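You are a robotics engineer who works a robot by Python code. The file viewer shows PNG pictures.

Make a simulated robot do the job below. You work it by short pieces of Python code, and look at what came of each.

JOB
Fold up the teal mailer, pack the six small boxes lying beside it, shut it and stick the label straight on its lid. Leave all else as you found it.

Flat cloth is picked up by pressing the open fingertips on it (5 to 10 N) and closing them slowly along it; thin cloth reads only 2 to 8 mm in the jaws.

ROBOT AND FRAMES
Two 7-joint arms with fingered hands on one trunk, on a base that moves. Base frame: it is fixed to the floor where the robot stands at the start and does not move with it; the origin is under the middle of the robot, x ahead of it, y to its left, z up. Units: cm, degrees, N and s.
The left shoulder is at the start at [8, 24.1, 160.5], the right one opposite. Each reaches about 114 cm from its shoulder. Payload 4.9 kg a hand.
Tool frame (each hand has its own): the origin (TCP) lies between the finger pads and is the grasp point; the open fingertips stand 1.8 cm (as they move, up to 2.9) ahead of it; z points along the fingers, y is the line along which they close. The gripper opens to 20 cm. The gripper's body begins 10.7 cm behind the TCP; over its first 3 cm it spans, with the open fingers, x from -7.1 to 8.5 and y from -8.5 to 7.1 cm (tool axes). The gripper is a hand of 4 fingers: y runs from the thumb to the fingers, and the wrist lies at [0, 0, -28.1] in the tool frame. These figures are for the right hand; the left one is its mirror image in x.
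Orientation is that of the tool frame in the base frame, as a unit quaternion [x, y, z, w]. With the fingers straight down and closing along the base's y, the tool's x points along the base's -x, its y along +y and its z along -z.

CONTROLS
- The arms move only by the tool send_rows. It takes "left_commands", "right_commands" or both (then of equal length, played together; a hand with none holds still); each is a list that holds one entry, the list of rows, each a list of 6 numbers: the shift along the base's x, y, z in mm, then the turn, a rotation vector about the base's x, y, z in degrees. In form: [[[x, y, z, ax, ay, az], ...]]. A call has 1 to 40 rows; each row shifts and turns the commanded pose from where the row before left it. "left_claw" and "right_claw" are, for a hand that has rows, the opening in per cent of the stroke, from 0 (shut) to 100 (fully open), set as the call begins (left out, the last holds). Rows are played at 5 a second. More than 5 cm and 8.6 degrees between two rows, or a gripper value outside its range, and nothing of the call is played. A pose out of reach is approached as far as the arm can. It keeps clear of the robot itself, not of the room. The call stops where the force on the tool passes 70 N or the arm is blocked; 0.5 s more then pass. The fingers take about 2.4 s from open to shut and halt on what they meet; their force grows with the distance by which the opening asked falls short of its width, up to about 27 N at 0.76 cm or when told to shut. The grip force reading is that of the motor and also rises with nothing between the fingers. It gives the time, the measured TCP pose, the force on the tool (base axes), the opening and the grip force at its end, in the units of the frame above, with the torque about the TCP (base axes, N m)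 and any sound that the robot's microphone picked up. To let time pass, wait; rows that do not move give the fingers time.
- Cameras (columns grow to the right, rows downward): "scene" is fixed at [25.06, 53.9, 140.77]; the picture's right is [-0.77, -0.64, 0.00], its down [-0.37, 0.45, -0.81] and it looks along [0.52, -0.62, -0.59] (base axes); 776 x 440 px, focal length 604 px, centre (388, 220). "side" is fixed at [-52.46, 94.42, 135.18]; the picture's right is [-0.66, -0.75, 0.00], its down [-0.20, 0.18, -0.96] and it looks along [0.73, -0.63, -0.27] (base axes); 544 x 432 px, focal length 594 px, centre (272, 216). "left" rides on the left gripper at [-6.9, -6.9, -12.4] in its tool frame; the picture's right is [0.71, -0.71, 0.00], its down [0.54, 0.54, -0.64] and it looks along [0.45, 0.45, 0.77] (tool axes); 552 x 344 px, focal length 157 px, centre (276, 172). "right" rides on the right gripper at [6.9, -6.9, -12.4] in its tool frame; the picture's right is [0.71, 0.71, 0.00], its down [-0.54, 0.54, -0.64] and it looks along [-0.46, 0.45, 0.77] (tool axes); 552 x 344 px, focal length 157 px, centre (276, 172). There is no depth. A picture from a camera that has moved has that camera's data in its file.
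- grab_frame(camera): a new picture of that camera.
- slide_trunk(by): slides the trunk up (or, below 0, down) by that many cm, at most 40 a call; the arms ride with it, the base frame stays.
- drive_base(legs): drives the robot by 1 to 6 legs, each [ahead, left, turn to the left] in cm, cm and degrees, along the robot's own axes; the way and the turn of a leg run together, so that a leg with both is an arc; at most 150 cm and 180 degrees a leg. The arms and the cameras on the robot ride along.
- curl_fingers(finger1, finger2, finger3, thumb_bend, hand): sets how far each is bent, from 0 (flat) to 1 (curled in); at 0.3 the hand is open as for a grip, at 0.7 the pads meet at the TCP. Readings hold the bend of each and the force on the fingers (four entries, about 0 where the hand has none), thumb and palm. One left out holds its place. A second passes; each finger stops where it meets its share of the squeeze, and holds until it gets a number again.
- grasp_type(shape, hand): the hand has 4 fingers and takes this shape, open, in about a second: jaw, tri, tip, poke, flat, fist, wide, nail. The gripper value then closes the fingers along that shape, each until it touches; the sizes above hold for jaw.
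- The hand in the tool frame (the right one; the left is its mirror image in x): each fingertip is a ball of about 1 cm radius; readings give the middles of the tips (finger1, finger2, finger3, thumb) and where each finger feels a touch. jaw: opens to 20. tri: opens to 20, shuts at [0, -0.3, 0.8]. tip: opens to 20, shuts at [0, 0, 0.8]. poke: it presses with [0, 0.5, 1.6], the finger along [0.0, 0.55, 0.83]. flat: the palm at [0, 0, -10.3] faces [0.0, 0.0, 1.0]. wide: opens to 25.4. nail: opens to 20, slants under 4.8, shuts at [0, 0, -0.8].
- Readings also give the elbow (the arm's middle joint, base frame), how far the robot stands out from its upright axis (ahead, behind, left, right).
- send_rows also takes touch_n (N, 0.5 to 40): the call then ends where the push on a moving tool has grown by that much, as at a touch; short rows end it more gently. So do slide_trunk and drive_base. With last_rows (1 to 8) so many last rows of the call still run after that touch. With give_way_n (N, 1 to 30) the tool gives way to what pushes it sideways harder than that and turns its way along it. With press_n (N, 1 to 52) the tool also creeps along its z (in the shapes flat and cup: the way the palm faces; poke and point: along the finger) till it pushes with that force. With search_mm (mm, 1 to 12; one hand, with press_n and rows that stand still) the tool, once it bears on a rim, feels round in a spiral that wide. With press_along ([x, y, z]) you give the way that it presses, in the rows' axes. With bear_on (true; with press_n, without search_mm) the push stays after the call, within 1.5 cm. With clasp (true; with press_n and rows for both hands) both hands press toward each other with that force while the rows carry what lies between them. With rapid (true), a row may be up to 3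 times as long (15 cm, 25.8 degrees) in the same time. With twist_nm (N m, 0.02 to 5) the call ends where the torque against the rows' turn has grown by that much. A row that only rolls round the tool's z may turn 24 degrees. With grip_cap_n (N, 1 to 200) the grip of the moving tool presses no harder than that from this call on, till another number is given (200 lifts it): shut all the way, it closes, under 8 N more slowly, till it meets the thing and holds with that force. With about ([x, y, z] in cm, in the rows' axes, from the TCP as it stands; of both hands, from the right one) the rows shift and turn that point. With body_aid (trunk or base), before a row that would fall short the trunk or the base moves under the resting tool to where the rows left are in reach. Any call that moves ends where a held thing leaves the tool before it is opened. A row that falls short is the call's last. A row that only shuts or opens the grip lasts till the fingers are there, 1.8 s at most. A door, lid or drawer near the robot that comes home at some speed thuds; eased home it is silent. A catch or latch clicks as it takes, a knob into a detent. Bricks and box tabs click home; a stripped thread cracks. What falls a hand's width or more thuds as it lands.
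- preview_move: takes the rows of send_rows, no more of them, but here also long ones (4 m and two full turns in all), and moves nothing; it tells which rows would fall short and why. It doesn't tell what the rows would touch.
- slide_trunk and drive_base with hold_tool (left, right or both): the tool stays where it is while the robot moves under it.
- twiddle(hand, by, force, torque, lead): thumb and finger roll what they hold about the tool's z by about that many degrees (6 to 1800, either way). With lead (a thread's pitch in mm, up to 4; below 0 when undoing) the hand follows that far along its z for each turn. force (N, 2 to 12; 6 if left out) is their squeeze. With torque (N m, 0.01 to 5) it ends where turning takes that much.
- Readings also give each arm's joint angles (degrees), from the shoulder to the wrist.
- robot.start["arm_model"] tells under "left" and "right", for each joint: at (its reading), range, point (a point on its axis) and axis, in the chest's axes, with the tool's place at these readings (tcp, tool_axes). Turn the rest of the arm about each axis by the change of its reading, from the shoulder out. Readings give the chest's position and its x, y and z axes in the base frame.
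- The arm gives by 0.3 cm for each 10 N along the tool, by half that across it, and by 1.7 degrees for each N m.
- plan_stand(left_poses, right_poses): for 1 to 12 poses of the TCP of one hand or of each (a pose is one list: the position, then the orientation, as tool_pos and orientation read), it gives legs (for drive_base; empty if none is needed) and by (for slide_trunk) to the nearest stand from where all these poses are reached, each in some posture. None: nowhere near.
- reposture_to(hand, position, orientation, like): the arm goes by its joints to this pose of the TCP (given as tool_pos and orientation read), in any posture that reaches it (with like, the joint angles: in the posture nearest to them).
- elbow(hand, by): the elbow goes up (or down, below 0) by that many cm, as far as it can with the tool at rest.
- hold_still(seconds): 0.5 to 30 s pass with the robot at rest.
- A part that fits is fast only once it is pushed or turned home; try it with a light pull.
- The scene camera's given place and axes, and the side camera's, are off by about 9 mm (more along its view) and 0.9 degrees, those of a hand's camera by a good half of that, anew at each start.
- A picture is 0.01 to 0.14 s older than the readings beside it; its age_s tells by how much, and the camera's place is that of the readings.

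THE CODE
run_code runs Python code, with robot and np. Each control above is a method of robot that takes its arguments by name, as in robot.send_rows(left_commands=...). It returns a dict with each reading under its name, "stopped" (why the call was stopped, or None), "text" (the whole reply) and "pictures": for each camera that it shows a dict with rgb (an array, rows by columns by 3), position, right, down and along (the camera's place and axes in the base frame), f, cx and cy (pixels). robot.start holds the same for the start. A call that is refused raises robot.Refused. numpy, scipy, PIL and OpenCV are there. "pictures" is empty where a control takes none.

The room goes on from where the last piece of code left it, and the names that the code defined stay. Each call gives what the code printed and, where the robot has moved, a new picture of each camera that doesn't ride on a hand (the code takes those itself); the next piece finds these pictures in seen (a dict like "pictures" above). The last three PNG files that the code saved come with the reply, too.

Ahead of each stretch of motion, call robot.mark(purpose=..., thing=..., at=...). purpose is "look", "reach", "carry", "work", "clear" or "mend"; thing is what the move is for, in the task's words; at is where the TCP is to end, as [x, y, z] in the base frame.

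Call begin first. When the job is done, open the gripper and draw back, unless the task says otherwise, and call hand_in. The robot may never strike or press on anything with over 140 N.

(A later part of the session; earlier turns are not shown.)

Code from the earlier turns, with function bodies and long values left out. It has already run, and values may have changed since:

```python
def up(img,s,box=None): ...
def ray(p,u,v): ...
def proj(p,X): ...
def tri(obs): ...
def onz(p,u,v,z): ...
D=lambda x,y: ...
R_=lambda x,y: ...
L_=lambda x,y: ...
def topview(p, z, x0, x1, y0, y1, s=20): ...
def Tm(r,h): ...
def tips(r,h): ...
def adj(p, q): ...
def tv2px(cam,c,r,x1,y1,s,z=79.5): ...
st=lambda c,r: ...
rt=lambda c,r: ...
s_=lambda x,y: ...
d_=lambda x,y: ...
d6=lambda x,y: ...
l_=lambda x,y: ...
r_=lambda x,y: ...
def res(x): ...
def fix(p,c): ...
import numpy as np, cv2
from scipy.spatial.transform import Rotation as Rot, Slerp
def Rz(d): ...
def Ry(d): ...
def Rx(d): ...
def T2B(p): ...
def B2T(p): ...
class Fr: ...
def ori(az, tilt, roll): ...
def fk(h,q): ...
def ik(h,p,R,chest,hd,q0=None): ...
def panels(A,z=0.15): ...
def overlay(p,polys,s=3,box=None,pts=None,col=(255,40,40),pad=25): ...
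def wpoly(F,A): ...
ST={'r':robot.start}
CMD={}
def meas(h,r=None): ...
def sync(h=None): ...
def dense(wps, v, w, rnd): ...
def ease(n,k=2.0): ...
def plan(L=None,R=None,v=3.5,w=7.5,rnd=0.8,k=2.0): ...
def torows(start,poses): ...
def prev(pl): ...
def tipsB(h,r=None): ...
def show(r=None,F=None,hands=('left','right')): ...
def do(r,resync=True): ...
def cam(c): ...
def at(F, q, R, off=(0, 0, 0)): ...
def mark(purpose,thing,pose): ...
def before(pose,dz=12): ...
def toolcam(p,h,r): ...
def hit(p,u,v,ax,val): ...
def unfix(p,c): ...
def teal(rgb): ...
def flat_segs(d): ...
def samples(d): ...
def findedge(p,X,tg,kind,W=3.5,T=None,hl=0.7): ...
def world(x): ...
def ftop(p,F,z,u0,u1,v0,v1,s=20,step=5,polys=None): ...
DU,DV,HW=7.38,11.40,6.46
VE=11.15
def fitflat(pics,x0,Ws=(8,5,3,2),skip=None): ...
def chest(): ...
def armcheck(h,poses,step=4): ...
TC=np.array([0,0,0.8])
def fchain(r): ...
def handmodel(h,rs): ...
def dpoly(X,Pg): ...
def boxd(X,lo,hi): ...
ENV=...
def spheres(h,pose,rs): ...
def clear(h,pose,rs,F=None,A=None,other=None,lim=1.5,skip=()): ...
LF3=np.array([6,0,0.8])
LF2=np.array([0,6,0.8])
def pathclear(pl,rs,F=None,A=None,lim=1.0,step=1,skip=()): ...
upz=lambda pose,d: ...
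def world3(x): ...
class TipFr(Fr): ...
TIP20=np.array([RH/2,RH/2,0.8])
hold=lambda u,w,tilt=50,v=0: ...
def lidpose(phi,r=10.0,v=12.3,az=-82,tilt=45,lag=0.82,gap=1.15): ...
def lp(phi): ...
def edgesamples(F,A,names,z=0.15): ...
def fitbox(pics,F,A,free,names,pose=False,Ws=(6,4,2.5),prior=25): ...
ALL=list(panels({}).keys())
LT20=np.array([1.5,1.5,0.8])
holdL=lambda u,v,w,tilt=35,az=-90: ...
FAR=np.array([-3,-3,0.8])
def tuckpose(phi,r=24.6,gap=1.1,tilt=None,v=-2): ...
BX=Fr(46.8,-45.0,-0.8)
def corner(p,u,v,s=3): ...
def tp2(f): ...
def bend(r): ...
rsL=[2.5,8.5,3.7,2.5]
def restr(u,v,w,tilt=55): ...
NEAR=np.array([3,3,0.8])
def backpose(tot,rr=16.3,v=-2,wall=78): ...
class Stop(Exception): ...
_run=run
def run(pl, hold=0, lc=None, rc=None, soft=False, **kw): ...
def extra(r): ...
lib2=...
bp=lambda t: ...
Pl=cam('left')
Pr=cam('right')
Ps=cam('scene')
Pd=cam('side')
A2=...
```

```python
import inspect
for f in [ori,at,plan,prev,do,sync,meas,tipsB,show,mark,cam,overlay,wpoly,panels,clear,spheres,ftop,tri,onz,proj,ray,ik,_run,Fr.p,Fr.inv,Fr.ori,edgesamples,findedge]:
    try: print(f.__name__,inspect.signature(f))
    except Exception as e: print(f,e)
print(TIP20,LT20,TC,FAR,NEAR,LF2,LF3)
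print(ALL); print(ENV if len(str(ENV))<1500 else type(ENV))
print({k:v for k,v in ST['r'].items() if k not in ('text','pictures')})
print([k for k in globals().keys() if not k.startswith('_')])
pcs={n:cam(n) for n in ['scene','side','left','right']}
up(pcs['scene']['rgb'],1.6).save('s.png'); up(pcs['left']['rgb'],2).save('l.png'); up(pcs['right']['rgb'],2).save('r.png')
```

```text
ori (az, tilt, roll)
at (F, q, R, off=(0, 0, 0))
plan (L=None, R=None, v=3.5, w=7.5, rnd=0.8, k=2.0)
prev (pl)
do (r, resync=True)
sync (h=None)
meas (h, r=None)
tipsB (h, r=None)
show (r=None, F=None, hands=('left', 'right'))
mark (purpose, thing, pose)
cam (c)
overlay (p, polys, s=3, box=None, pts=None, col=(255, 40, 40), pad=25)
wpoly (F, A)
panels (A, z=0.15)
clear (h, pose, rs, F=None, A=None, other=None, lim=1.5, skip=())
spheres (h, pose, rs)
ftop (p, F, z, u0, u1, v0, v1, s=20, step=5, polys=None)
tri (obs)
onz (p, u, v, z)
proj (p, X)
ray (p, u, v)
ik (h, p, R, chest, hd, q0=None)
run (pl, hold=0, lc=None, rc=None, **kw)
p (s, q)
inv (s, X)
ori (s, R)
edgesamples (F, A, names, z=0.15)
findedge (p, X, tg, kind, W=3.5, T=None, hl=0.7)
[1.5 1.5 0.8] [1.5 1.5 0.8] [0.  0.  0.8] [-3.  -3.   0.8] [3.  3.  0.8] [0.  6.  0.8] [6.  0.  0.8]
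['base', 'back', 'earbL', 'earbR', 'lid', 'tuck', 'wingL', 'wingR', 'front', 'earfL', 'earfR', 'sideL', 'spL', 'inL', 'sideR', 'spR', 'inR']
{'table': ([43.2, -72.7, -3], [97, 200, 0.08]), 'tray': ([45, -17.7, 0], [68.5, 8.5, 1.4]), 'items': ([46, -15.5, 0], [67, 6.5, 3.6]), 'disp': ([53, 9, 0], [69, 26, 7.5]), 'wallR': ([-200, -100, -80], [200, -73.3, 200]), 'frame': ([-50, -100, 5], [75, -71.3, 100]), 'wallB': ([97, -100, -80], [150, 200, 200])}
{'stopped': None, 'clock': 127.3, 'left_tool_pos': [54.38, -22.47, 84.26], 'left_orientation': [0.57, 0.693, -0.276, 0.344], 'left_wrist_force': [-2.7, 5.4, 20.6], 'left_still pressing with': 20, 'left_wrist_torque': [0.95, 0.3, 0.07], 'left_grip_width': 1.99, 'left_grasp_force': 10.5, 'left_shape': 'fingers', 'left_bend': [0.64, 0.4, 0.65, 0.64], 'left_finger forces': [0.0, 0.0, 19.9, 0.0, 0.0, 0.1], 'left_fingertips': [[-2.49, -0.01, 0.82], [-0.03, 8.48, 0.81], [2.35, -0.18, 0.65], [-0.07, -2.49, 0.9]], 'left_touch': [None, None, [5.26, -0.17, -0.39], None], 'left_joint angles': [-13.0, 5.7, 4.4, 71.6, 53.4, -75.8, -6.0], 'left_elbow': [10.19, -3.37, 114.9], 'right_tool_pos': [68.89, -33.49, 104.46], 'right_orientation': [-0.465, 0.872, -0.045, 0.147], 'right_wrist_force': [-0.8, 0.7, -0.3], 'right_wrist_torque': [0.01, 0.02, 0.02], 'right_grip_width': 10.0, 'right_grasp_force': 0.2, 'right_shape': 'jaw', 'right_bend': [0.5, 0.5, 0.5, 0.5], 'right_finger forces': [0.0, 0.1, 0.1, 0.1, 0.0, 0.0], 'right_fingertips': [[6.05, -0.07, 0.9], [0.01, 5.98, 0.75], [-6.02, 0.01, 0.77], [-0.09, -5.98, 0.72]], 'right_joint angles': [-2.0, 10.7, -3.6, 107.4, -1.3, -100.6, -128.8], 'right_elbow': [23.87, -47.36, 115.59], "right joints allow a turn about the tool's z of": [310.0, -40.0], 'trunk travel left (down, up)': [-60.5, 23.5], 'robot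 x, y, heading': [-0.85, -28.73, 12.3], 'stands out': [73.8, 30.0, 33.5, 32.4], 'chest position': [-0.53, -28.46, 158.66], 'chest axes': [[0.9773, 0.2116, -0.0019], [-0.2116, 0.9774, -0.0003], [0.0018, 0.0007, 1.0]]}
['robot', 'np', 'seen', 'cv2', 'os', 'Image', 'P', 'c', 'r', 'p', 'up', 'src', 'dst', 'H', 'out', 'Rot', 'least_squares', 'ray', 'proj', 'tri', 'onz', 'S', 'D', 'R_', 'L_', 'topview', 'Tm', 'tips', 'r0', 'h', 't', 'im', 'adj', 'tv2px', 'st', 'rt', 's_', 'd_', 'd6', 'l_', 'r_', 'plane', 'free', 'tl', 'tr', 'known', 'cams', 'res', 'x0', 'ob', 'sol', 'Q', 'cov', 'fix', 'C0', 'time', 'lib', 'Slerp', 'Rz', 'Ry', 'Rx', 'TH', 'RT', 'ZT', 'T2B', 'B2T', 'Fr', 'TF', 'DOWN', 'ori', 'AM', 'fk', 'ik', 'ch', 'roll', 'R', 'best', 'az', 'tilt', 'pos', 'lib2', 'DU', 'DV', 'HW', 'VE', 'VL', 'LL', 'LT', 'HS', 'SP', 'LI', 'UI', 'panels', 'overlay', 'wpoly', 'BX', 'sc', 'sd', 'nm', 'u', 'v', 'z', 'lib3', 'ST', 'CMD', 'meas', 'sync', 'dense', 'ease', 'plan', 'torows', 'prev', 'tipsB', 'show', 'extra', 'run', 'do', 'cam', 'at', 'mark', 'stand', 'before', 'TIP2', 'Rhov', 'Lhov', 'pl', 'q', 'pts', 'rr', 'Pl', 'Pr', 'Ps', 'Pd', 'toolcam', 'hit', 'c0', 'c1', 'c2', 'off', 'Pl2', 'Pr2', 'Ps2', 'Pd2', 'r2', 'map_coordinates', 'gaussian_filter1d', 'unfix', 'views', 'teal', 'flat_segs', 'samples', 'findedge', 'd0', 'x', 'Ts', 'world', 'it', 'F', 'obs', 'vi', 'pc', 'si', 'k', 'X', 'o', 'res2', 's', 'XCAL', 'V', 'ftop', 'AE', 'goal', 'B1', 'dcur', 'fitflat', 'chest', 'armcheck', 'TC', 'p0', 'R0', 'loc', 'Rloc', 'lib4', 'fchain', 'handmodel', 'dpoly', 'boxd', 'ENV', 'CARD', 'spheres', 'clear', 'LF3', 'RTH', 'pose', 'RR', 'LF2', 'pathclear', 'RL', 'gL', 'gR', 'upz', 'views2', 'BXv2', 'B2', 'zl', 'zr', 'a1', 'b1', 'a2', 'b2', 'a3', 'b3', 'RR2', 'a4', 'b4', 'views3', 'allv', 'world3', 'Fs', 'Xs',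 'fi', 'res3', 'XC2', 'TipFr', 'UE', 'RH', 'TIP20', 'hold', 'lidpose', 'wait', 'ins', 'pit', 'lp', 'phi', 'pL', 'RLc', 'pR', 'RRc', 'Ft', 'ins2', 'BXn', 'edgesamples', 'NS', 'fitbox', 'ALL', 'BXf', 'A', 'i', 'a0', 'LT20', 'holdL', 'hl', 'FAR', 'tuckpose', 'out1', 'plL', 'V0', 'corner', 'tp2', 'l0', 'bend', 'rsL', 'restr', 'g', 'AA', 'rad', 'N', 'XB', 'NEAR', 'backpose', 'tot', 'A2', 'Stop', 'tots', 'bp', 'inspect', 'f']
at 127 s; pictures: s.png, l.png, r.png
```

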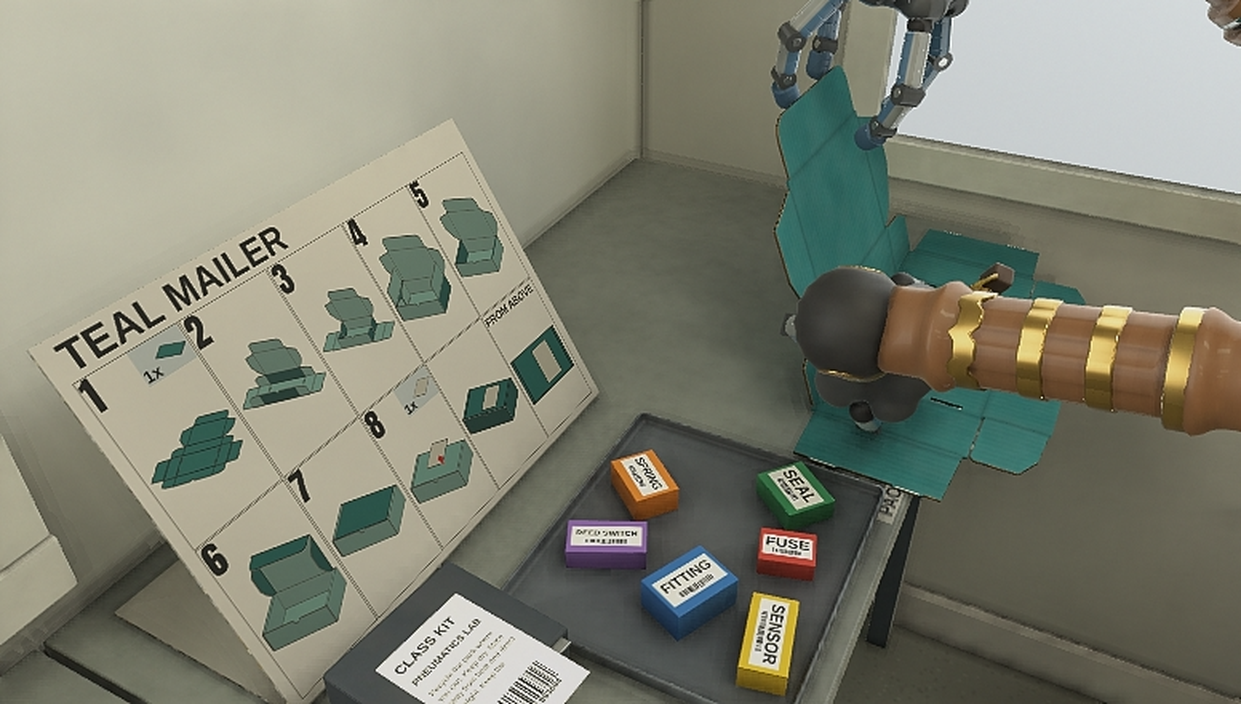

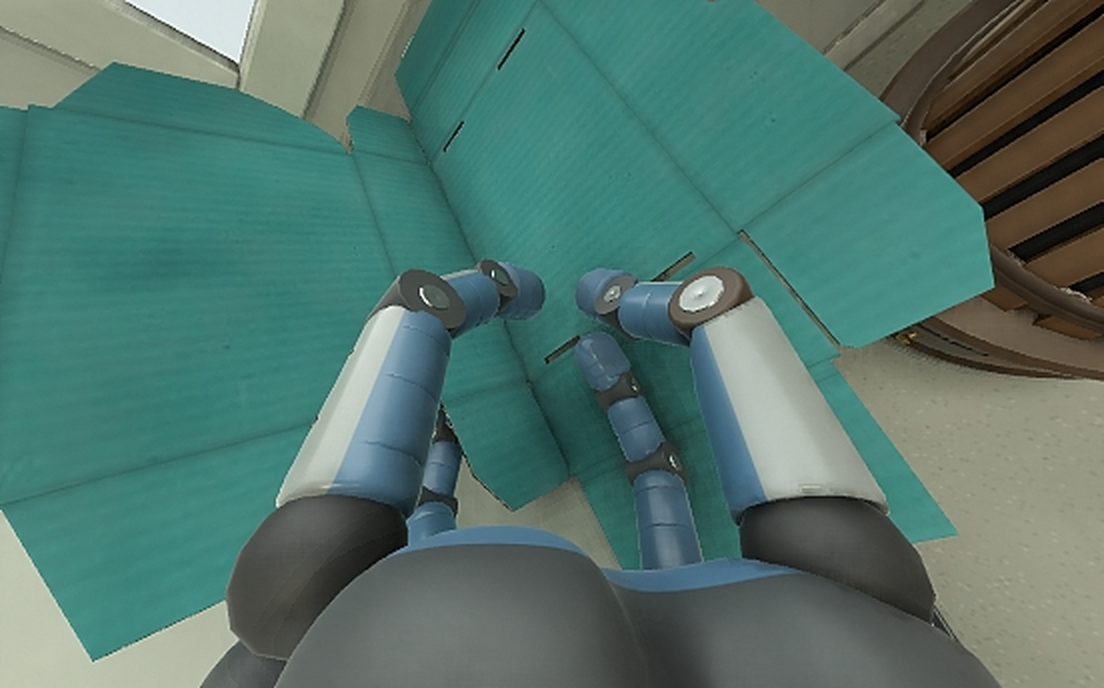

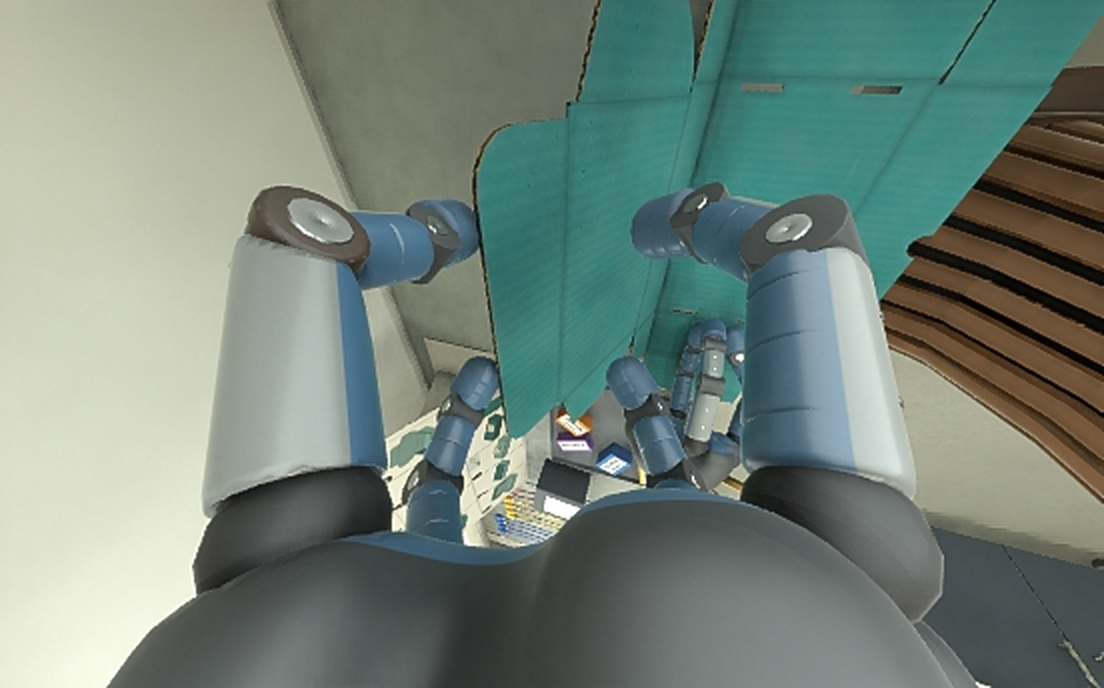

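```python
A={'back':74.,'lid':-6.}
F2,A2=fitbox([pcs['left'],pcs['right'],pcs['scene']],BX,A,['back','lid'],ALL,pose=True)
print(F2.a,F2.b,F2.h)
print(type(spheres('right',CMD['right'],[2,2,2,2])), np.shape(spheres('right',CMD['right'],[2,2,2,2])[0]))
for r_ in (2,8.5,11):
    S_=spheres('left',(np.zeros(3),np.eye(3) if not isinstance(CMD['left'][1],Rot) else Rot.identity()),[r_]*4)
    print(r_, S_ if r_==2 else '')
print(type(CMD['left'][1]))
TIP10=np.array([1.,1.,.8])
for tilt in (5,10,15,20):
  for u in (2.,2.5,3.,3.5):
    ps=at(BX,[u,-5,1.3],ori(0,tilt,-45),TIP10)
    print(tilt,u,clear('right',ps,[2]*4,BX,dict(A,front=135),lim=1.0,skip=('base','table')),'| up:',clear('right',ps,[2]*4,BX,dict(back=90,lid=-6,front=90),lim=1.0,skip=('base','table')))
```

```text
e+00],
       [ 0.00000000e+00, -5.98888889e+00, -6.90000000e+00],
       [ 0.00000000e+00, -6.03611111e+00, -5.80000000e+00],
       [ 0.00000000e+00, -6.08333333e+00, -4.70000000e+00],
       [ 0.00000000e+00, -5.63333333e+00, -3.99333333e+00],
       [ 0.00000000e+00, -5.18333333e+00, -3.28666667e+00],
       [ 0.00000000e+00, -4.73333333e+00, -2.58000000e+00],
       [ 0.00000000e+00, -4.28333333e+00, -1.87333333e+00],
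       [ 0.00000000e+00, -3.83333333e+00, -1.16666667e+00],
       [ 0.00000000e+00, -3.37500000e+00, -6.75000000e-01],
       [ 0.00000000e+00, -2.91666667e+00, -1.83333333e-01],
       [ 0.00000000e+00, -2.45833333e+00,  3.08333333e-01],
       [ 0.00000000e+00, -2.00000000e+00,  8.00000000e-01],
       [ 5.60000000e+00,  0.00000000e+00, -1.20000000e+01],
       [ 5.17372538e+00,  2.14302722e+00, -1.20000000e+01],
       [ 3.95979797e+00,  3.95979797e+00, -1.20000000e+01],
       [ 2.14302722e+00,  5.17372538e+00, -1.20000000e+01],
       [ 3.42901104e-16,  5.60000000e+00, -1.20000000e+01],
       [-2.14302722e+00,  5.17372538e+00, -1.20000000e+01],
       [-3.95979797e+00,  3.95979797e+00, -1.20000000e+01],
       [-5.17372538e+00,  2.14302722e+00, -1.20000000e+01],
       [-5.60000000e+00,  6.85802208e-16, -1.20000000e+01],
       [-5.17372538e+00, -2.14302722e+00, -1.20000000e+01],
       [-3.95979797e+00, -3.95979797e+00, -1.20000000e+01],
       [-2.14302722e+00, -5.17372538e+00, -1.20000000e+01],
       [-1.02870331e-15, -5.60000000e+00, -1.20000000e+01],
       [ 2.14302722e+00, -5.17372538e+00, -1.20000000e+01],
       [ 3.95979797e+00, -3.95979797e+00, -1.20000000e+01],
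       [ 5.17372538e+00, -2.14302722e+00, -1.20000000e+01],
       [ 5.60000000e+00,  0.00000000e+00, -1.48000000e+01],
       [ 5.17372538e+00,  2.14302722e+00, -1.48000000e+01],
       [ 3.95979797e+00,  3.95979797e+00, -1.48000000e+01],
       [ 2.14302722e+00,  5.17372538e+00, -1.48000000e+01],
       [ 3.42901104e-16,  5.60000000e+00, -1.48000000e+01],
       [-2.14302722e+00,  5.17372538e+00, -1.48000000e+01],
       [-3.95979797e+00,  3.95979797e+00, -1.48000000e+01],
       [-5.17372538e+00,  2.14302722e+00, -1.48000000e+01],
       [-5.60000000e+00,  6.85802208e-16, -1.48000000e+01],
       [-5.17372538e+00, -2.14302722e+00, -1.48000000e+01],
       [-3.95979797e+00, -3.95979797e+00, -1.48000000e+01],
       [-2.14302722e+00, -5.17372538e+00, -1.48000000e+01],
       [-1.02870331e-15, -5.60000000e+00, -1.48000000e+01],
       [ 2.14302722e+00, -5.17372538e+00, -1.48000000e+01],
       [ 3.95979797e+00, -3.95979797e+00, -1.48000000e+01],
       [ 5.17372538e+00, -2.14302722e+00, -1.48000000e+01],
       [ 2.50000000e+00,  0.00000000e+00, -1.20000000e+01],
       [ 1.25000000e+00,  2.16506351e+00, -1.20000000e+01],
       [-1.25000000e+00,  2.16506351e+00, -1.20000000e+01],
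       [-2.50000000e+00,  3.06161700e-16, -1.20000000e+01],
       [-1.25000000e+00, -2.16506351e+00, -1.20000000e+01],
       [ 1.25000000e+00, -2.16506351e+00, -1.20000000e+01],
       [ 2.50000000e+00,  0.00000000e+00, -1.70000000e+01],
       [ 1.25000000e+00,  2.16506351e+00, -1.70000000e+01],
       [-1.25000000e+00,  2.16506351e+00, -1.70000000e+01],
       [-2.50000000e+00,  3.06161700e-16, -1.70000000e+01],
       [-1.25000000e+00, -2.16506351e+00, -1.70000000e+01],
       [ 1.25000000e+00, -2.16506351e+00, -1.70000000e+01],
       [ 0.00000000e+00,  0.00000000e+00, -1.80000000e+01],
       [ 0.00000000e+00,  0.00000000e+00, -2.00000000e+01],
       [ 0.00000000e+00,  0.00000000e+00, -2.20000000e+01],
       [ 0.00000000e+00,  0.00000000e+00, -2.40000000e+01],
       [ 0.00000000e+00,  0.00000000e+00, -2.81000000e+01],
       [-7.30000000e+00, -7.30000000e+00, -1.32000000e+01],
       [-5.00000000e+00, -5.00000000e+00, -1.70000000e+01]]), array([1.25, 1.25, 1.25, 1.25, 1.25, 1.25, 1.15, 1.15, 1.15, 1.15, 1.15,
       1.05, 1.05, 1.05, 1.05, 1.  , 1.25, 1.25, 1.25, 1.25, 1.25, 1.25,
       1.15, 1.15, 1.15, 1.15, 1.15, 1.05, 1.05, 1.05, 1.05, 1.  , 1.25,
       1.25, 1.25, 1.25, 1.25, 1.25, 1.15, 1.15, 1.15, 1.15, 1.15, 1.05,
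       1.05, 1.05, 1.05, 1.  , 1.25, 1.25, 1.25, 1.25, 1.25, 1.25, 1.15,
       1.15, 1.15, 1.15, 1.15, 1.05, 1.05, 1.05, 1.05, 1.  , 1.6 , 1.6 ,
       1.6 , 1.6 , 1.6 , 1.6 , 1.6 , 1.6 , 1.6 , 1.6 , 1.6 , 1.6 , 1.6 ,
       1.6 , 1.6 , 1.6 , 1.6 , 1.6 , 1.6 , 1.6 , 1.6 , 1.6 , 1.6 , 1.6 ,
       1.6 , 1.6 , 1.6 , 1.6 , 1.6 , 1.6 , 1.6 , 1.6 , 1.6 , 1.6 , 1.6 ,
       1.6 , 1.6 , 1.6 , 1.6 , 1.6 , 1.6 , 1.6 , 1.6 , 1.6 , 3.6 , 3.6 ,
       3.6 , 3.6 , 5.  , 2.  , 1.5 ]), ['f1prox', 'f1prox', 'f1prox', 'f1prox', 'f1prox', 'f1prox', 'f1mid', 'f1mid', 'f1mid', 'f1mid', 'f1mid', 'f1dist', 'f1dist', 'f1dist', 'f1dist', 'f1tip', 'f2prox', 'f2prox', 'f2prox', 'f2prox', 'f2prox', 'f2prox', 'f2mid', 'f2mid', 'f2mid', 'f2mid', 'f2mid', 'f2dist', 'f2dist', 'f2dist', 'f2dist', 'f2tip', 'f3prox', 'f3prox', 'f3prox', 'f3prox', 'f3prox', 'f3prox', 'f3mid', 'f3mid', 'f3mid', 'f3mid', 'f3mid', 'f3dist', 'f3dist', 'f3dist', 'f3dist', 'f3tip', 'thprox', 'thprox', 'thprox', 'thprox', 'thprox', 'thprox', 'thmid', 'thmid', 'thmid', 'thmid', 'thmid', 'thdist', 'thdist', 'thdist', 'thdist', 'thtip', 'body', 'body', 'body', 'body', 'body', 'body', 'body', 'body', 'body', 'body', 'body', 'body', 'body', 'body', 'body', 'body', 'body', 'body', 'body', 'body', 'body', 'body', 'body', 'body', 'body', 'body', 'body', 'body', 'body', 'body', 'body', 'body', 'body', 'body', 'body', 'body', 'body', 'body', 'body', 'body', 'body', 'body', 'body', 'body', 'neck', 'neck', 'neck', 'neck', 'wrist', 'cam', 'cam'])
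8.5 
11 
<class 'numpy.ndarray'>
5 2.0 {'back': (0.9, 'f3mid'), 'lid': (0.9, 'f3mid'), 'front': (0.9, 'f2mid')} | up: {'back': (-0.8, 'thmid'), 'earbR': (0.8, 'thmid'), 'lid': (-1.3, 'body'), 'wingR': (-0.1, 'thmid')}
5 2.5 {'back': (0.4, 'thmid'), 'lid': (0.4, 'f3mid'), 'wingR': (0.8, 'thmid')} | up: {'back': (-1.2, 'f3mid'), 'earbR': (0.8, 'thmid'), 'lid': (-1.6, 'body'), 'wingR': (-0.2, 'thprox')}
5 3.0 {'back': (-0.0, 'thmid'), 'lid': (-0.0, 'f3mid'), 'wingR': (0.4, 'thmid')} | up: {'back': (-1.2, 'thmid'), 'earbR': (0.9, 'thmid'), 'lid': (-1.6, 'body'), 'wingR': (-0.2, 'thprox')}
5 3.5 {'back': (-0.5, 'thmid'), 'earbR': (0.9, 'thmid'), 'lid': (-0.5, 'thmid'), 'wingR': (0.1, 'thmid')} | up: {'back': (-1.1, 'f3dist'), 'lid': (-1.5, 'body'), 'wingR': (-0.2, 'body')}
10 2.0 {'front': (0.4, 'f1mid')} | up: {'back': (-0.3, 'f3mid'), 'lid': (-0.4, 'thmid'), 'wingR': (0.1, 'thmid')}
10 2.5 {'back': (0.9, 'f3mid'), 'front': (0.9, 'f1mid')} | up: {'back': (-0.7, 'f3mid'), 'earbR': (1.0, 'thmid'), 'lid': (-0.9, 'thmid'), 'wingR': (-0.1, 'thmid')}
10 3.0 {'back': (0.5, 'f3mid'), 'lid': (0.5, 'thmid'), 'wingR': (0.9, 'thmid')} | up: {'back': (-1.2, 'f3mid'), 'earbR': (1.0, 'thmid'), 'lid': (-1.2, 'f3mid'), 'wingR': (-0.2, 'thprox')}
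10 3.5 {'back': (-0.0, 'f3mid'), 'lid': (0.1, 'thmid'), 'wingR': (0.5, 'thmid')} | up: {'back': (-1.2, 'thmid'), 'lid': (-1.6, 'body'), 'wingR': (-0.2, 'thprox')}
15 2.0 {'front': (-0.0, 'f2mid')} | up: {'back': (0.3, 'thmid'), 'lid': (0.2, 'thmid'), 'wingR': (0.6, 'thmid')}
15 2.5 {'front': (0.3, 'f2mid')} | up: {'back': (-0.2, 'thmid'), 'lid': (-0.3, 'thmid'), 'wingR': (0.2, 'thmid')}
15 3.0 {'back': (0.8, 'f3mid'), 'front': (0.7, 'f2mid')} | up: {'back': (-0.7, 'thmid'), 'lid': (-0.8, 'thmid'), 'wingR': (-0.1, 'thmid')}
15 3.5 {'back': (0.4, 'f3mid'), 'lid': (0.6, 'f3mid')} | up: {'back': (-1.2, 'f3mid'), 'lid': (-1.2, 'f3mid'), 'wingR': (-0.2, 'thprox')}
20 2.0 {'front': (-0.5, 'f1mid'), 'earfR': (0.8, 'f1mid')} | up: {'back': (0.8, 'thmid'), 'lid': (0.8, 'thmid')}
20 2.5 {'front': (-0.2, 'f1mid'), 'earfR': (1.0, 'f1mid')} | up: {'back': (0.3, 'thmid'), 'lid': (0.3, 'thmid'), 'wingR': (0.7, 'thmid')}
20 3.0 {'front': (0.2, 'f1mid')} | up: {'back': (-0.2, 'thmid'), 'lid': (-0.2, 'thmid'), 'wingR': (0.3, 'thmid')}
20 3.5 {'back': (0.6, 'f3dist'), 'front': (0.6, 'f1mid')} | up: {'back': (-0.7, 'thmid'), 'lid': (-0.7, 'thmid'), 'wingR': (-0.0, 'thmid')}
at 127 s; pictures: none, as the robot has not moved
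```

```python
BX=F2; A=A2; print(BX.a,BX.b,BX.h,A)
show(F=BX)
HP=lambda w,u=2.4,v=-5,tilt=12: at(BX,[u,v,w],ori(0,tilt,-45),TIP10)
p0=CMD['right']
w1=(p0[0]+BX.p([-0.5,0,3.2])-BX.p([0,0,0]),p0[1])
plA=plan(R=[w1],v=2.0)
print(len(plA['right']))
old=CMD['right']; CMD['right']=w1
plB=plan(R=[HP(24,u=3,v=-4,tilt=17),HP(12,u=1.6,tilt=13),HP(2.2)],v=3.0)
CMD['right']=old
print(len(plB['right']))
pathclear(plA,{'left':rsL,'right':[6]*4},BX,A,lim=1.0)
print('--'); pathclear(plB,{'left':rsL,'right':[4]*4},BX,A,lim=1.0)
armcheck('right',plB['right'])
def earpt(which,th,beta,L=4.5,s=3.6,side=1,off=1.12):
    sg=1 if which=='b' else -1; b=np.radians(beta); t=np.radians(th)
    hinge=np.array([sg*(DU+s*np.cos(b)),side*VE,s*np.sin(b)+0.12]); n=np.array([-sg*np.sin(b),0,np.cos(b)]); y=np.array([0,side,0.])
    return hinge+L*(np.cos(t)*y+np.sin(t)*n)+off*(np.sin(t)*y-np.cos(t)*n)
F2T=np.array([0,8.5,0.8])
for th in (0,30,60,90,110,130):
    be=76+6*np.cos(np.radians(th))*(th>0)
    ps=at(BX,earpt('b',th,be),ori(-90,57,-22-th*0.15),F2T)
    print(th,earpt('b',th,be).round(1),clear('left',ps,rsL,BX,dict(back=be,lid=-6,earbL=th),other=(HP(1.3),[2]*4),lim=1.5))
```

```text
46.70726527929844 -44.83334752020028 -1.2748541525156956 {'back': 72.89841036335002, 'lid': -4.553651017047182}
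t 127.3 stopped None | chest [-0.53, -28.46, 158.66] [('left_touch', [None, None, [5.26, -0.17, -0.39], None])]
  left tcp [ 1.56 11.59  4.28] err [ 0.21  0.47 -0.71] 0.9 F [-1.6  5.8 20.6] M [0.99 0.12 0.07] w 1.99 ff [0.0, 0.0, 19.9, 0.0, 0.0, 0.1]
     tips [[1.6, 9.4, 5.8], [10.0, 11.0, 3.9], [1.4, 12.5, 2.0], [-0.9, 10.8, 3.8]] q [-13, 6, 4, 72, 53, -76, -6] elbowT [ 9. -5. 35.]
  right tcp [13.76 -1.94 24.48] err [-0.1   0.11 -0.04] 0.4 F [-0.7  0.8 -0.3] M [0.01 0.02 0.02] w 10.0 ff [0.0, 0.1, 0.1, 0.1, 0.0, 0.0]
     tips [[10.0, -6.3, 22.3], [9.9, 2.3, 22.5], [18.0, 2.4, 25.0], [18.1, -6.1, 25.1]] q [-2, 11, -4, 107, -1, -101, -129] elbowT [ 14. -51.  36.]
4
13
0 r {'tuck': (0.2, 'f3tip')}
1 r {'tuck': (0.6, 'f3tip')}
--
11 r {'back': (0.9, 'f3dist')}
12 r {'table': (0.8, 'f1tip'), 'base': (0.6, 'f1tip'), 'back': (0.5, 'f3dist'), 'lid': (0.7, 'f3mid'), 'wingR': (1.0, 'thmid')}
r [ 59. -47.  27.] [  -2.   11.   -3.  112.   -1. -105. -129.] 0.0 elbow [ 14. -51.  36.] wrist [ 51. -47.  54.]
r [ 51. -49.  23.] [  -1.   -1.   -2.  120.   -1. -102. -130.] 0.0 elbow [  5. -51.  34.] wrist [ 43. -49.  50.]
r [ 50. -50.  12.] [  -1.   -4.   -1.  108.   -1.  -91. -131.] 0.0 elbow [  2. -52.  34.] wrist [ 43. -50.  40.]
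r [ 50. -50.   3.] [  -1.   -3.   -1.   94.   -1.  -79. -131.] 0.0 elbow [  3. -52.  34.] wrist [ 44. -50.  31.]
r [ 50. -50.   3.] [  -1.   -3.   -1.   94.   -1.  -79. -131.] 0.0 elbow [  3. -52.  34.] wrist [ 44. -50.  31.]
0 [ 9.3 15.7  3.3] {'earbL': (0.0, 'f2dist')}
30 [ 6.7 15.6  3.9] {'earbL': (0.0, 'f2tip')}
60 [ 4.8 14.4  4.3] {'earbL': (0.0, 'f2tip')}
90 [ 3.9 12.3  4.7] {'earbL': (0.0, 'f2tip')}
110 [ 4.  10.7  4.9] {'earbL': (0.0, 'f2tip')}
130 [4.5 9.1 4.8] {'earbL': (0.0, 'f2tip'), 'otherhand': (2.7, 'f1dist')}
at 127 s; pictures: none, as the robot has not moved
```

```python
mark('reach','teal mailer: hold its floor down',HP(1.3))
r=run(plA)
plB=plan(R=[HP(24,u=3,v=-4,tilt=17),HP(12,u=1.6,tilt=13),HP(2.2)],v=2.4)
r=run(plB,rc=10); show(F=BX,hands=('right',))
r=run(plan(R=[HP(1.5)]),hold=6,press_n=30,press_along=[0,0,-1],bear_on=True); show(F=BX)
print(r['text'][:600])
pr=cam('right'); up(pr['rgb'],2).save('r.png')
```

```text
>> ['left_still pressing with: 20', 'left_touch: [-, -, [5.34, -0.19, -0.48], -]']
  >> ['left_still pressing with: 20', 'left_touch: [-, -, [5.28, -0.28, -0.41], -]']
t 131.8 stopped None | chest [-0.75, -28.58, 158.74] [('left_touch', [None, None, [5.28, -0.28, -0.41], None])]
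  right tcp [ 3.52 -5.01  3.19] err [-0.1  -0.01 -0.09] 0.2 F [ 0.  -0.4  0. ] M [-0.01 -0.02 -0.02] w 1.95 ff [0.0, 0.0, 0.0, 0.1, 0.0, 0.0]
     tips [[2.4, -6.5, 2.1], [2.3, -3.6, 2.1], [5.0, -3.6, 2.8], [5.1, -6.5, 2.7]] q [0, -3, -2, 95, -1, -79, -131] elbowT [  3. -52.  34.]
  >> ['left_mean force: [-1.37, 4.56, 19.29]', 'left_still pressing with: 20', 'left_touch: [-, -, [5.29, -0.13, -0.43], -]', 'right_mean force: [-5.5, -0.7, 26.43]', 'right_still pressing with: 30', 'right_touch: [[1.3, 0.57, 1.72], [0.59, 1.36, 1.72], -, -]']
t 133.7 stopped None | chest [-1.01, -28.55, 158.74] [('left_touch', [None, None, [5.29, -0.13, -0.43], None]), ('right_touch', [[1.3, 0.57, 1.72], [0.59, 1.36, 1.72], None, None])]
  left tcp [ 1.34 11.4   4.21] err [-0.01  0.29 -0.78] 0.6 F [-2.1  5.4 20. ] M [ 0.9   0.05 -0.01] w 1.99 ff [0.0, 0.0, 19.5, 0.1, 0.1, 0.0]
     tips [[1.3, 9.2, 5.7], [9.8, 10.8, 3.8], [1.3, 12.3, 1.9], [-1.1, 10.6, 3.7]] q [-13, 6, 4, 71, 54, -76, -6] elbowT [10. -5. 35.]
  right tcp [ 3.6  -4.99  2.26] err [-0.02  0.01 -0.32] 0.1 F [-3.4  0.5 32.2] M [0.02 0.38 0.02] w 1.96 ff [15.1, 16.8, 0.0, 0.0, 0.0, 0.0]
     tips [[2.6, -6.1, 1.4], [2.6, -3.9, 1.5], [5.1, -3.6, 1.9], [5.2, -6.5, 1.7]] q [0, -3, -2, 93, -1, -78, -131] elbowT [  3. -52.  34.]
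clock: 133.7
left_tool_pos: [54.2, -22.69, 84.19]
left_orientation: [0.571, 0.691, -0.277, 0.345]
left_wrist_force: [-3.1, 4.9, 20.0]
left_mean force: [-1.37, 4.56, 19.29]
left_still pressing with: 20
left_wrist_torque: [0.87, 0.22, -0.01]
left_grip_width: 1.99
left_grasp_force: 9.6
left_shape: fingers
left_bend: [0.64, 0.4, 0.65, 0.64]
left_finger forces: [0.0, 0.0, 19.5, 0.1, 0.1, 0.0]
left_fingertips: [[-2.49, -0.01, 0.82], [-0.03, 8.48, 0.81], [2.41, -0.09, 0.71], [-0.07, -2.49, 0.9]]
left_touch: [-, -, [5.29, -0.13, -0.43], -]
left_joint angles: [-13.0, 6.0, 4.4, 70.9, 53.6, -75.6, -6.4]
at 134 s; pictures: scene, side, r.png
```

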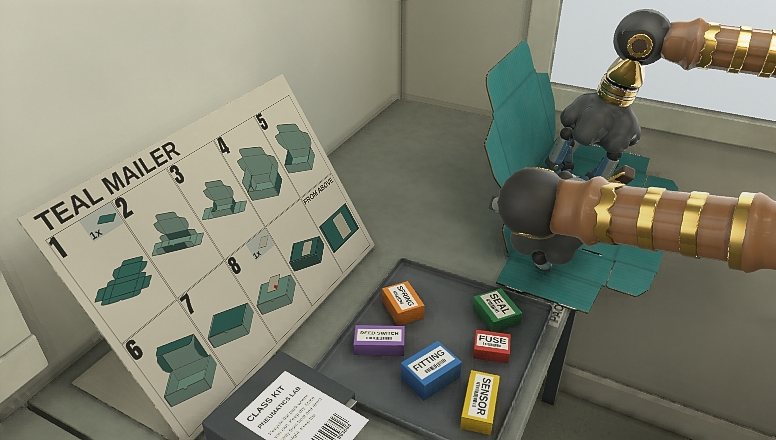

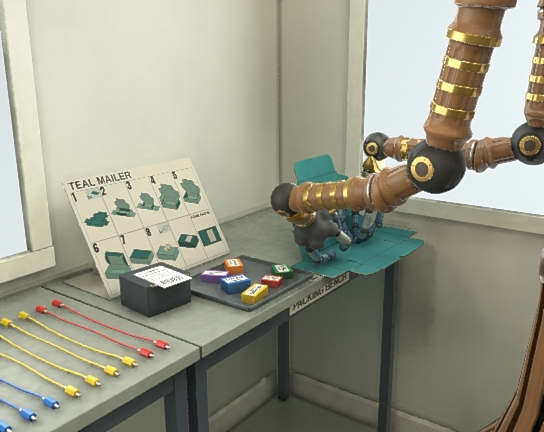

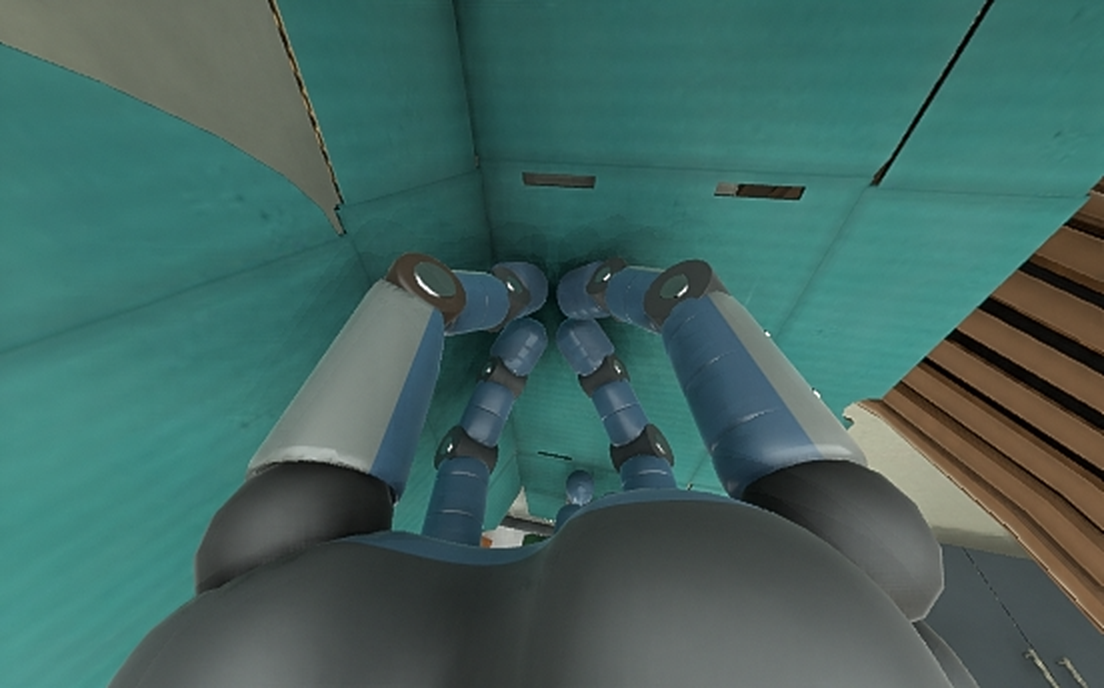

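```python
sync('left')
rsL=[2.5,8.5,3.7,2.5]
earpose=lambda th,be,**k: at(BX,earpt('b',th,be,**k),ori(-90,57,-22-max(th,0)*0.15),F2T)
st0=earpose(0,73,off=1.7)
mid=(CMD['left'][0]+[0,0,1.3]+BX.p([0.4,1.2,0])-BX.p([0,0,0]),BX.ori(ori(-90,56,-5)) if False else CMD['left'][1])
pl=plan(L=[mid,st0],v=2.0,w=5)
pathclear(pl,{'left':rsL,'right':[2]*4},BX,A,lim=0.8)
mark('reach','teal mailer: back left ear',st0)
r=run(pl); show(F=BX,hands=('left',))
sync('left')
ths=list(range(0,131,10))+[134]
arc=[earpose(th,76+6*np.cos(np.radians(th))*min(1,th/20)) for th in ths]
pl=plan(L=arc,v=1.3,w=5)
print(len(pl['left']))
pathclear(pl,{'left':rsL,'right':[2]*4},BX,A,lim=0.8,skip=('earbL',),step=2)
pL_=cam('left'); overlay(pL_,wpoly(BX,A),2).save('l.png')
```

```text
0 l {'table': (0.1, 'f3dist'), 'back': (0.2, 'f2tip'), 'earbL': (-0.0, 'f2mid'), 'wingL': (0.7, 'f2mid'), 'sideL': (-0.1, 'f3dist'), 'spL': (0.2, 'f3mid'), 'inL': (0.3, 'f3mid')}
1 l {'table': (0.7, 'f3dist'), 'back': (0.5, 'f2tip'), 'earbL': (0.2, 'f2dist'), 'sideL': (0.5, 'f3dist'), 'spL': (0.6, 'f3mid'), 'inL': (0.7, 'f3mid')}
2 l {'earbL': (0.3, 'f2dist')}
3 l {'earbL': (0.4, 'f2mid')}
4 l {'earbL': (0.5, 'f2mid')}
5 l {'earbL': (0.5, 'f2mid')}
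6 l {'earbL': (0.5, 'f2mid')}
7 l {'earbL': (0.5, 'f2mid')}
  >> ['right_still pressing with: 30', 'right_touch: [[1.59, 0.73, 1.78], [0.6, 1.5, 1.8], -, -]']
t 136.6 stopped None | chest [-0.69, -28.56, 158.87] [('right_touch', [[1.59, 0.73, 1.78], [0.6, 1.5, 1.8], None, None])]
  left tcp [ 2.05 14.38  5.54] err [-0.13 -0.23 -0.63] 1.4 F [-0.9 -0.1 -0.7] M [-0.05  0.03  0.  ] w 1.99 ff [0.1, 0.0, 0.1, 0.0, 0.0, 0.1]
     tips [[3.0, 12.5, 7.1], [9.9, 15.4, 2.4], [0.4, 15.2, 2.1], [-0.2, 13.1, 5.9]] q [-10, 7, 8, 68, 59, -81, 10] elbowT [11. -5. 35.]
12
11 l {'otherhand': (2.4, 'f1dist')}
Traceback (most recent call last):
  File "code58", line 16, in <module>
    pL_=cam('left'); overlay(pL_,wpoly(BX,A),2).save('l.png')
                     ^^^^^^^^^^^^^^^^^^^^^^^^^^^^^^^
AttributeError: 'tuple' object has no attribute 'save'
at 137 s; pictures: scene, side
```

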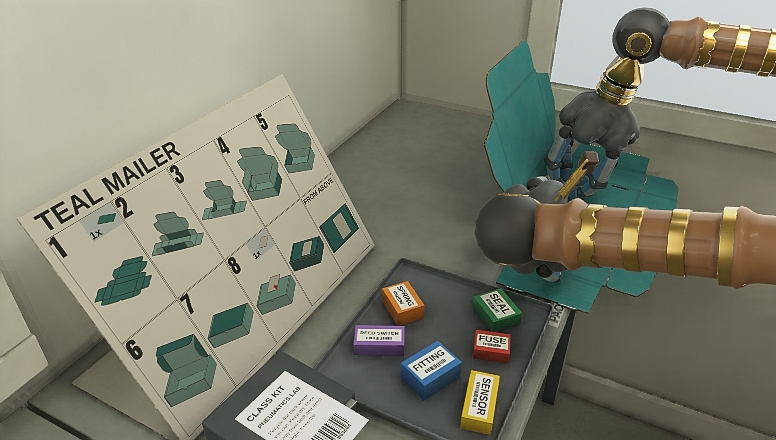

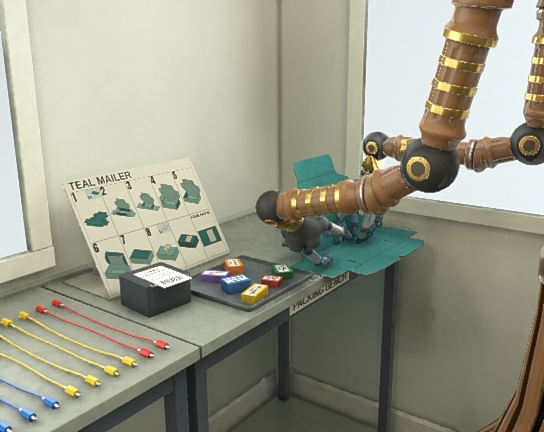

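```python
ths=list(range(0,121,10))+[128]
arc=[earpose(th,76+6*np.cos(np.radians(th))*min(1,th/20)) for th in ths]
pl=plan(L=arc,v=1.3,w=5)
mark('work','teal mailer: fold the back left ear in',arc[-1])
r=run(pl,hold=2); show(F=BX)
pL_=cam('left'); pR_=cam('right')
A1=dict(A,earbL=128,back=74)
_,A1=fitbox([pL_,pR_],BX,A1,['back','lid','earbL'],ALL)
overlay(pL_,wpoly(BX,A1),2)[0].save('l.png'); overlay(pR_,wpoly(BX,A1),2)[0].save('r.png')
```

```text
>> ['left_mean force: [-0.35, 0.31, 0.45]', 'left_touch: [-, [-1.06, 9.68, 1.78], -, -]', 'right_mean force: [0.15, 1.41, 32.15]', 'right_still pressing with: 30', 'right_touch: [[1.98, 0.43, 1.96], [0.54, 1.98, 1.98], -, -]']
t 139.9 stopped None | chest [-0.73, -28.58, 158.87] [('left_touch', [None, [-1.06, 9.68, 1.78], None, None]), ('right_touch', [[1.98, 0.43, 1.96], [0.54, 1.98, 1.98], None, None])]
  left tcp [-1.94  6.94  9.8 ] err [ 0.01  0.03 -0.17] 0.4 F [-1.   0.2  0.6] M [0.04 0.   0.03] w 1.99 ff [0.1, 0.9, 0.0, 0.0, 0.0, 0.1]
     tips [[-0.3, 5.2, 10.9], [5.5, 9.6, 4.7], [-4.6, 7.5, 6.9], [-3.8, 5.3, 10.7]] q [-16, 1, 2, 82, 57, -76, 42] elbowT [ 6. -5. 34.]
  right tcp [ 3.94 -4.79  2.62] err [0.32 0.21 0.04] 0.3 F [ 0.   1.2 31.3] M [0.05 0.4  0.  ] w 1.98 ff [14.4, 17.4, 0.0, 0.0, 0.0, 0.0]
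     tips [[2.6, -6.5, 1.3], [2.7, -3.2, 1.5], [5.5, -3.4, 2.2], [5.5, -6.3, 2.1]] q [0, -3, -2, 93, -1, -78, -131] elbowT [  3. -52.  34.]
fit {'back': (64.4, 2.2), 'lid': (13.6, 4.3), 'earbL': (124.6, 1.6)} 35 1.45
at 141 s; pictures: scene, side, l.png, r.png
```

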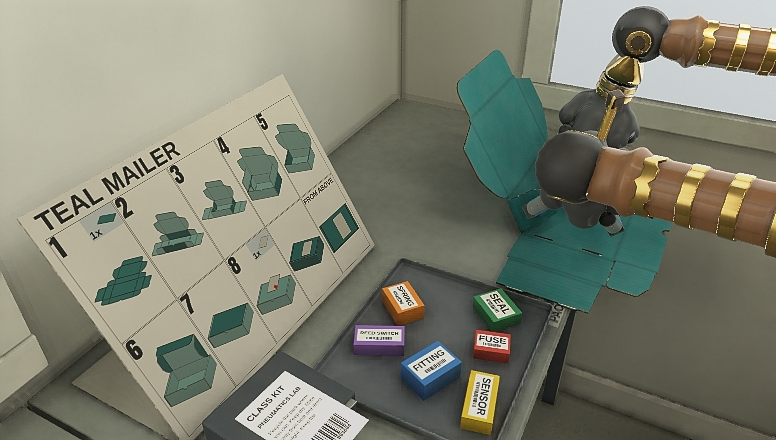

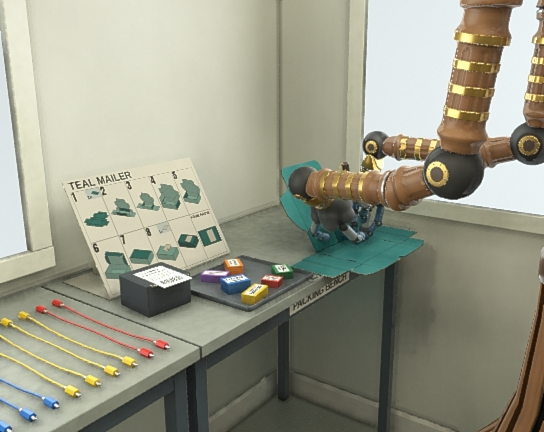

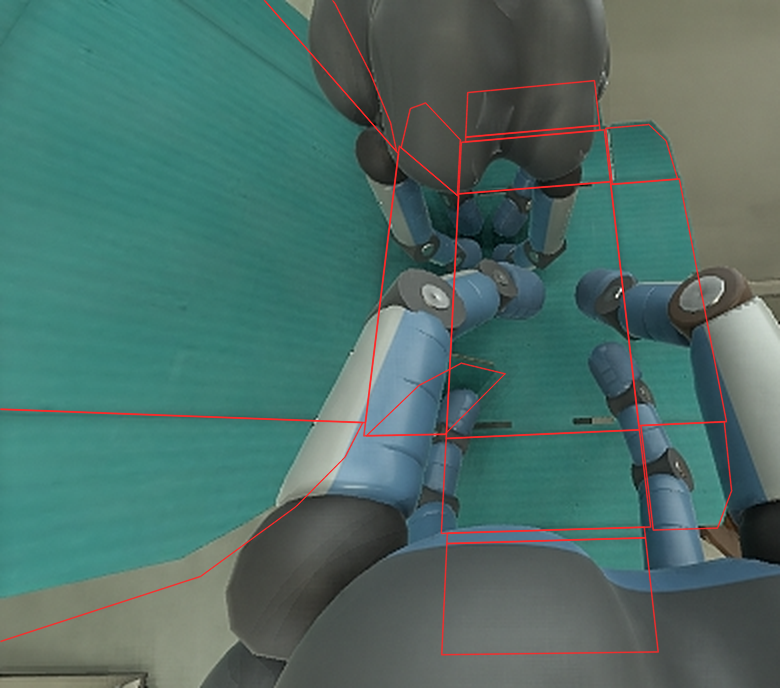

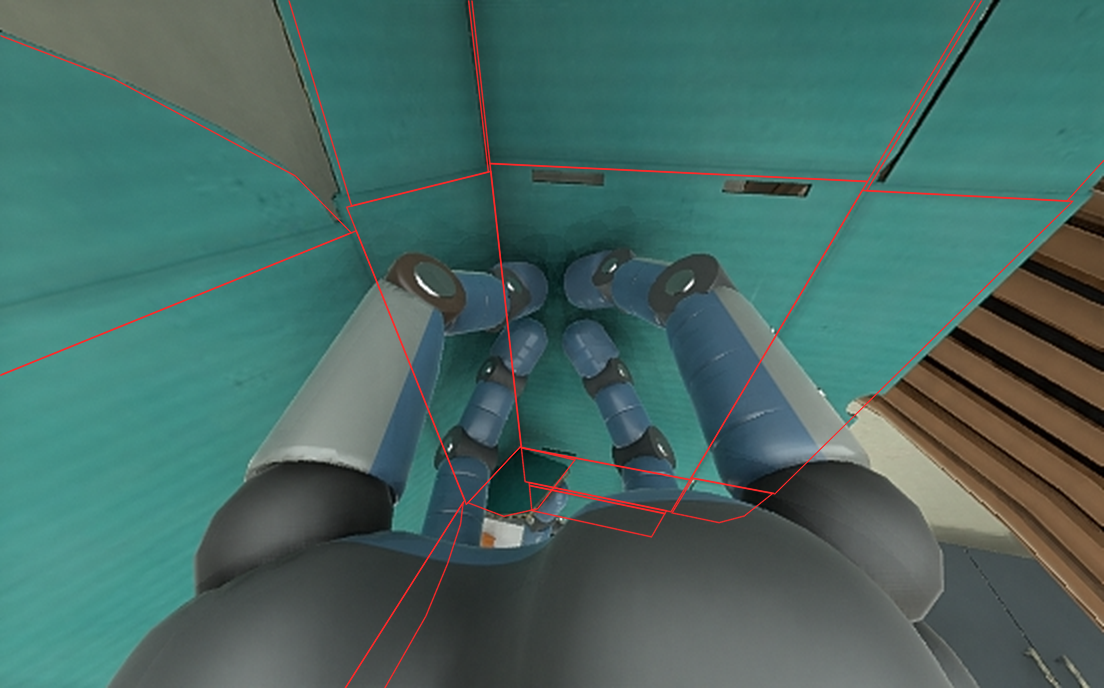

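```python
pS=cam('scene')
_,A1=fitbox([pS,pL_,pR_],BX,dict(back=64,lid=-5,earbL=122),['back','lid'],['lid','tuck','wingL','wingR'],Ws=(10,6,4,2.5))
_,A1=fitbox([pS,pL_,pR_],BX,A1,['earbL'],['earbL'],Ws=(8,6,4,2.5))
overlay(pL_,wpoly(BX,A1),4,box=(150,130,350,260))[0].save('l.png'); overlay(pS,wpoly(BX,A1),3,box=(440,30,700,330))[0].save('s.png')
up(pR_['rgb'],8,(220,200,320,290)).save('r.png')
```

```text
fit {'back': (63.3, 1.6), 'lid': (-8.0, 2.6)} 29 1.14
fit {'earbL': (124.6, 1.6)} 6 0.51
at 141 s; pictures: l.png, s.png, r.png
```

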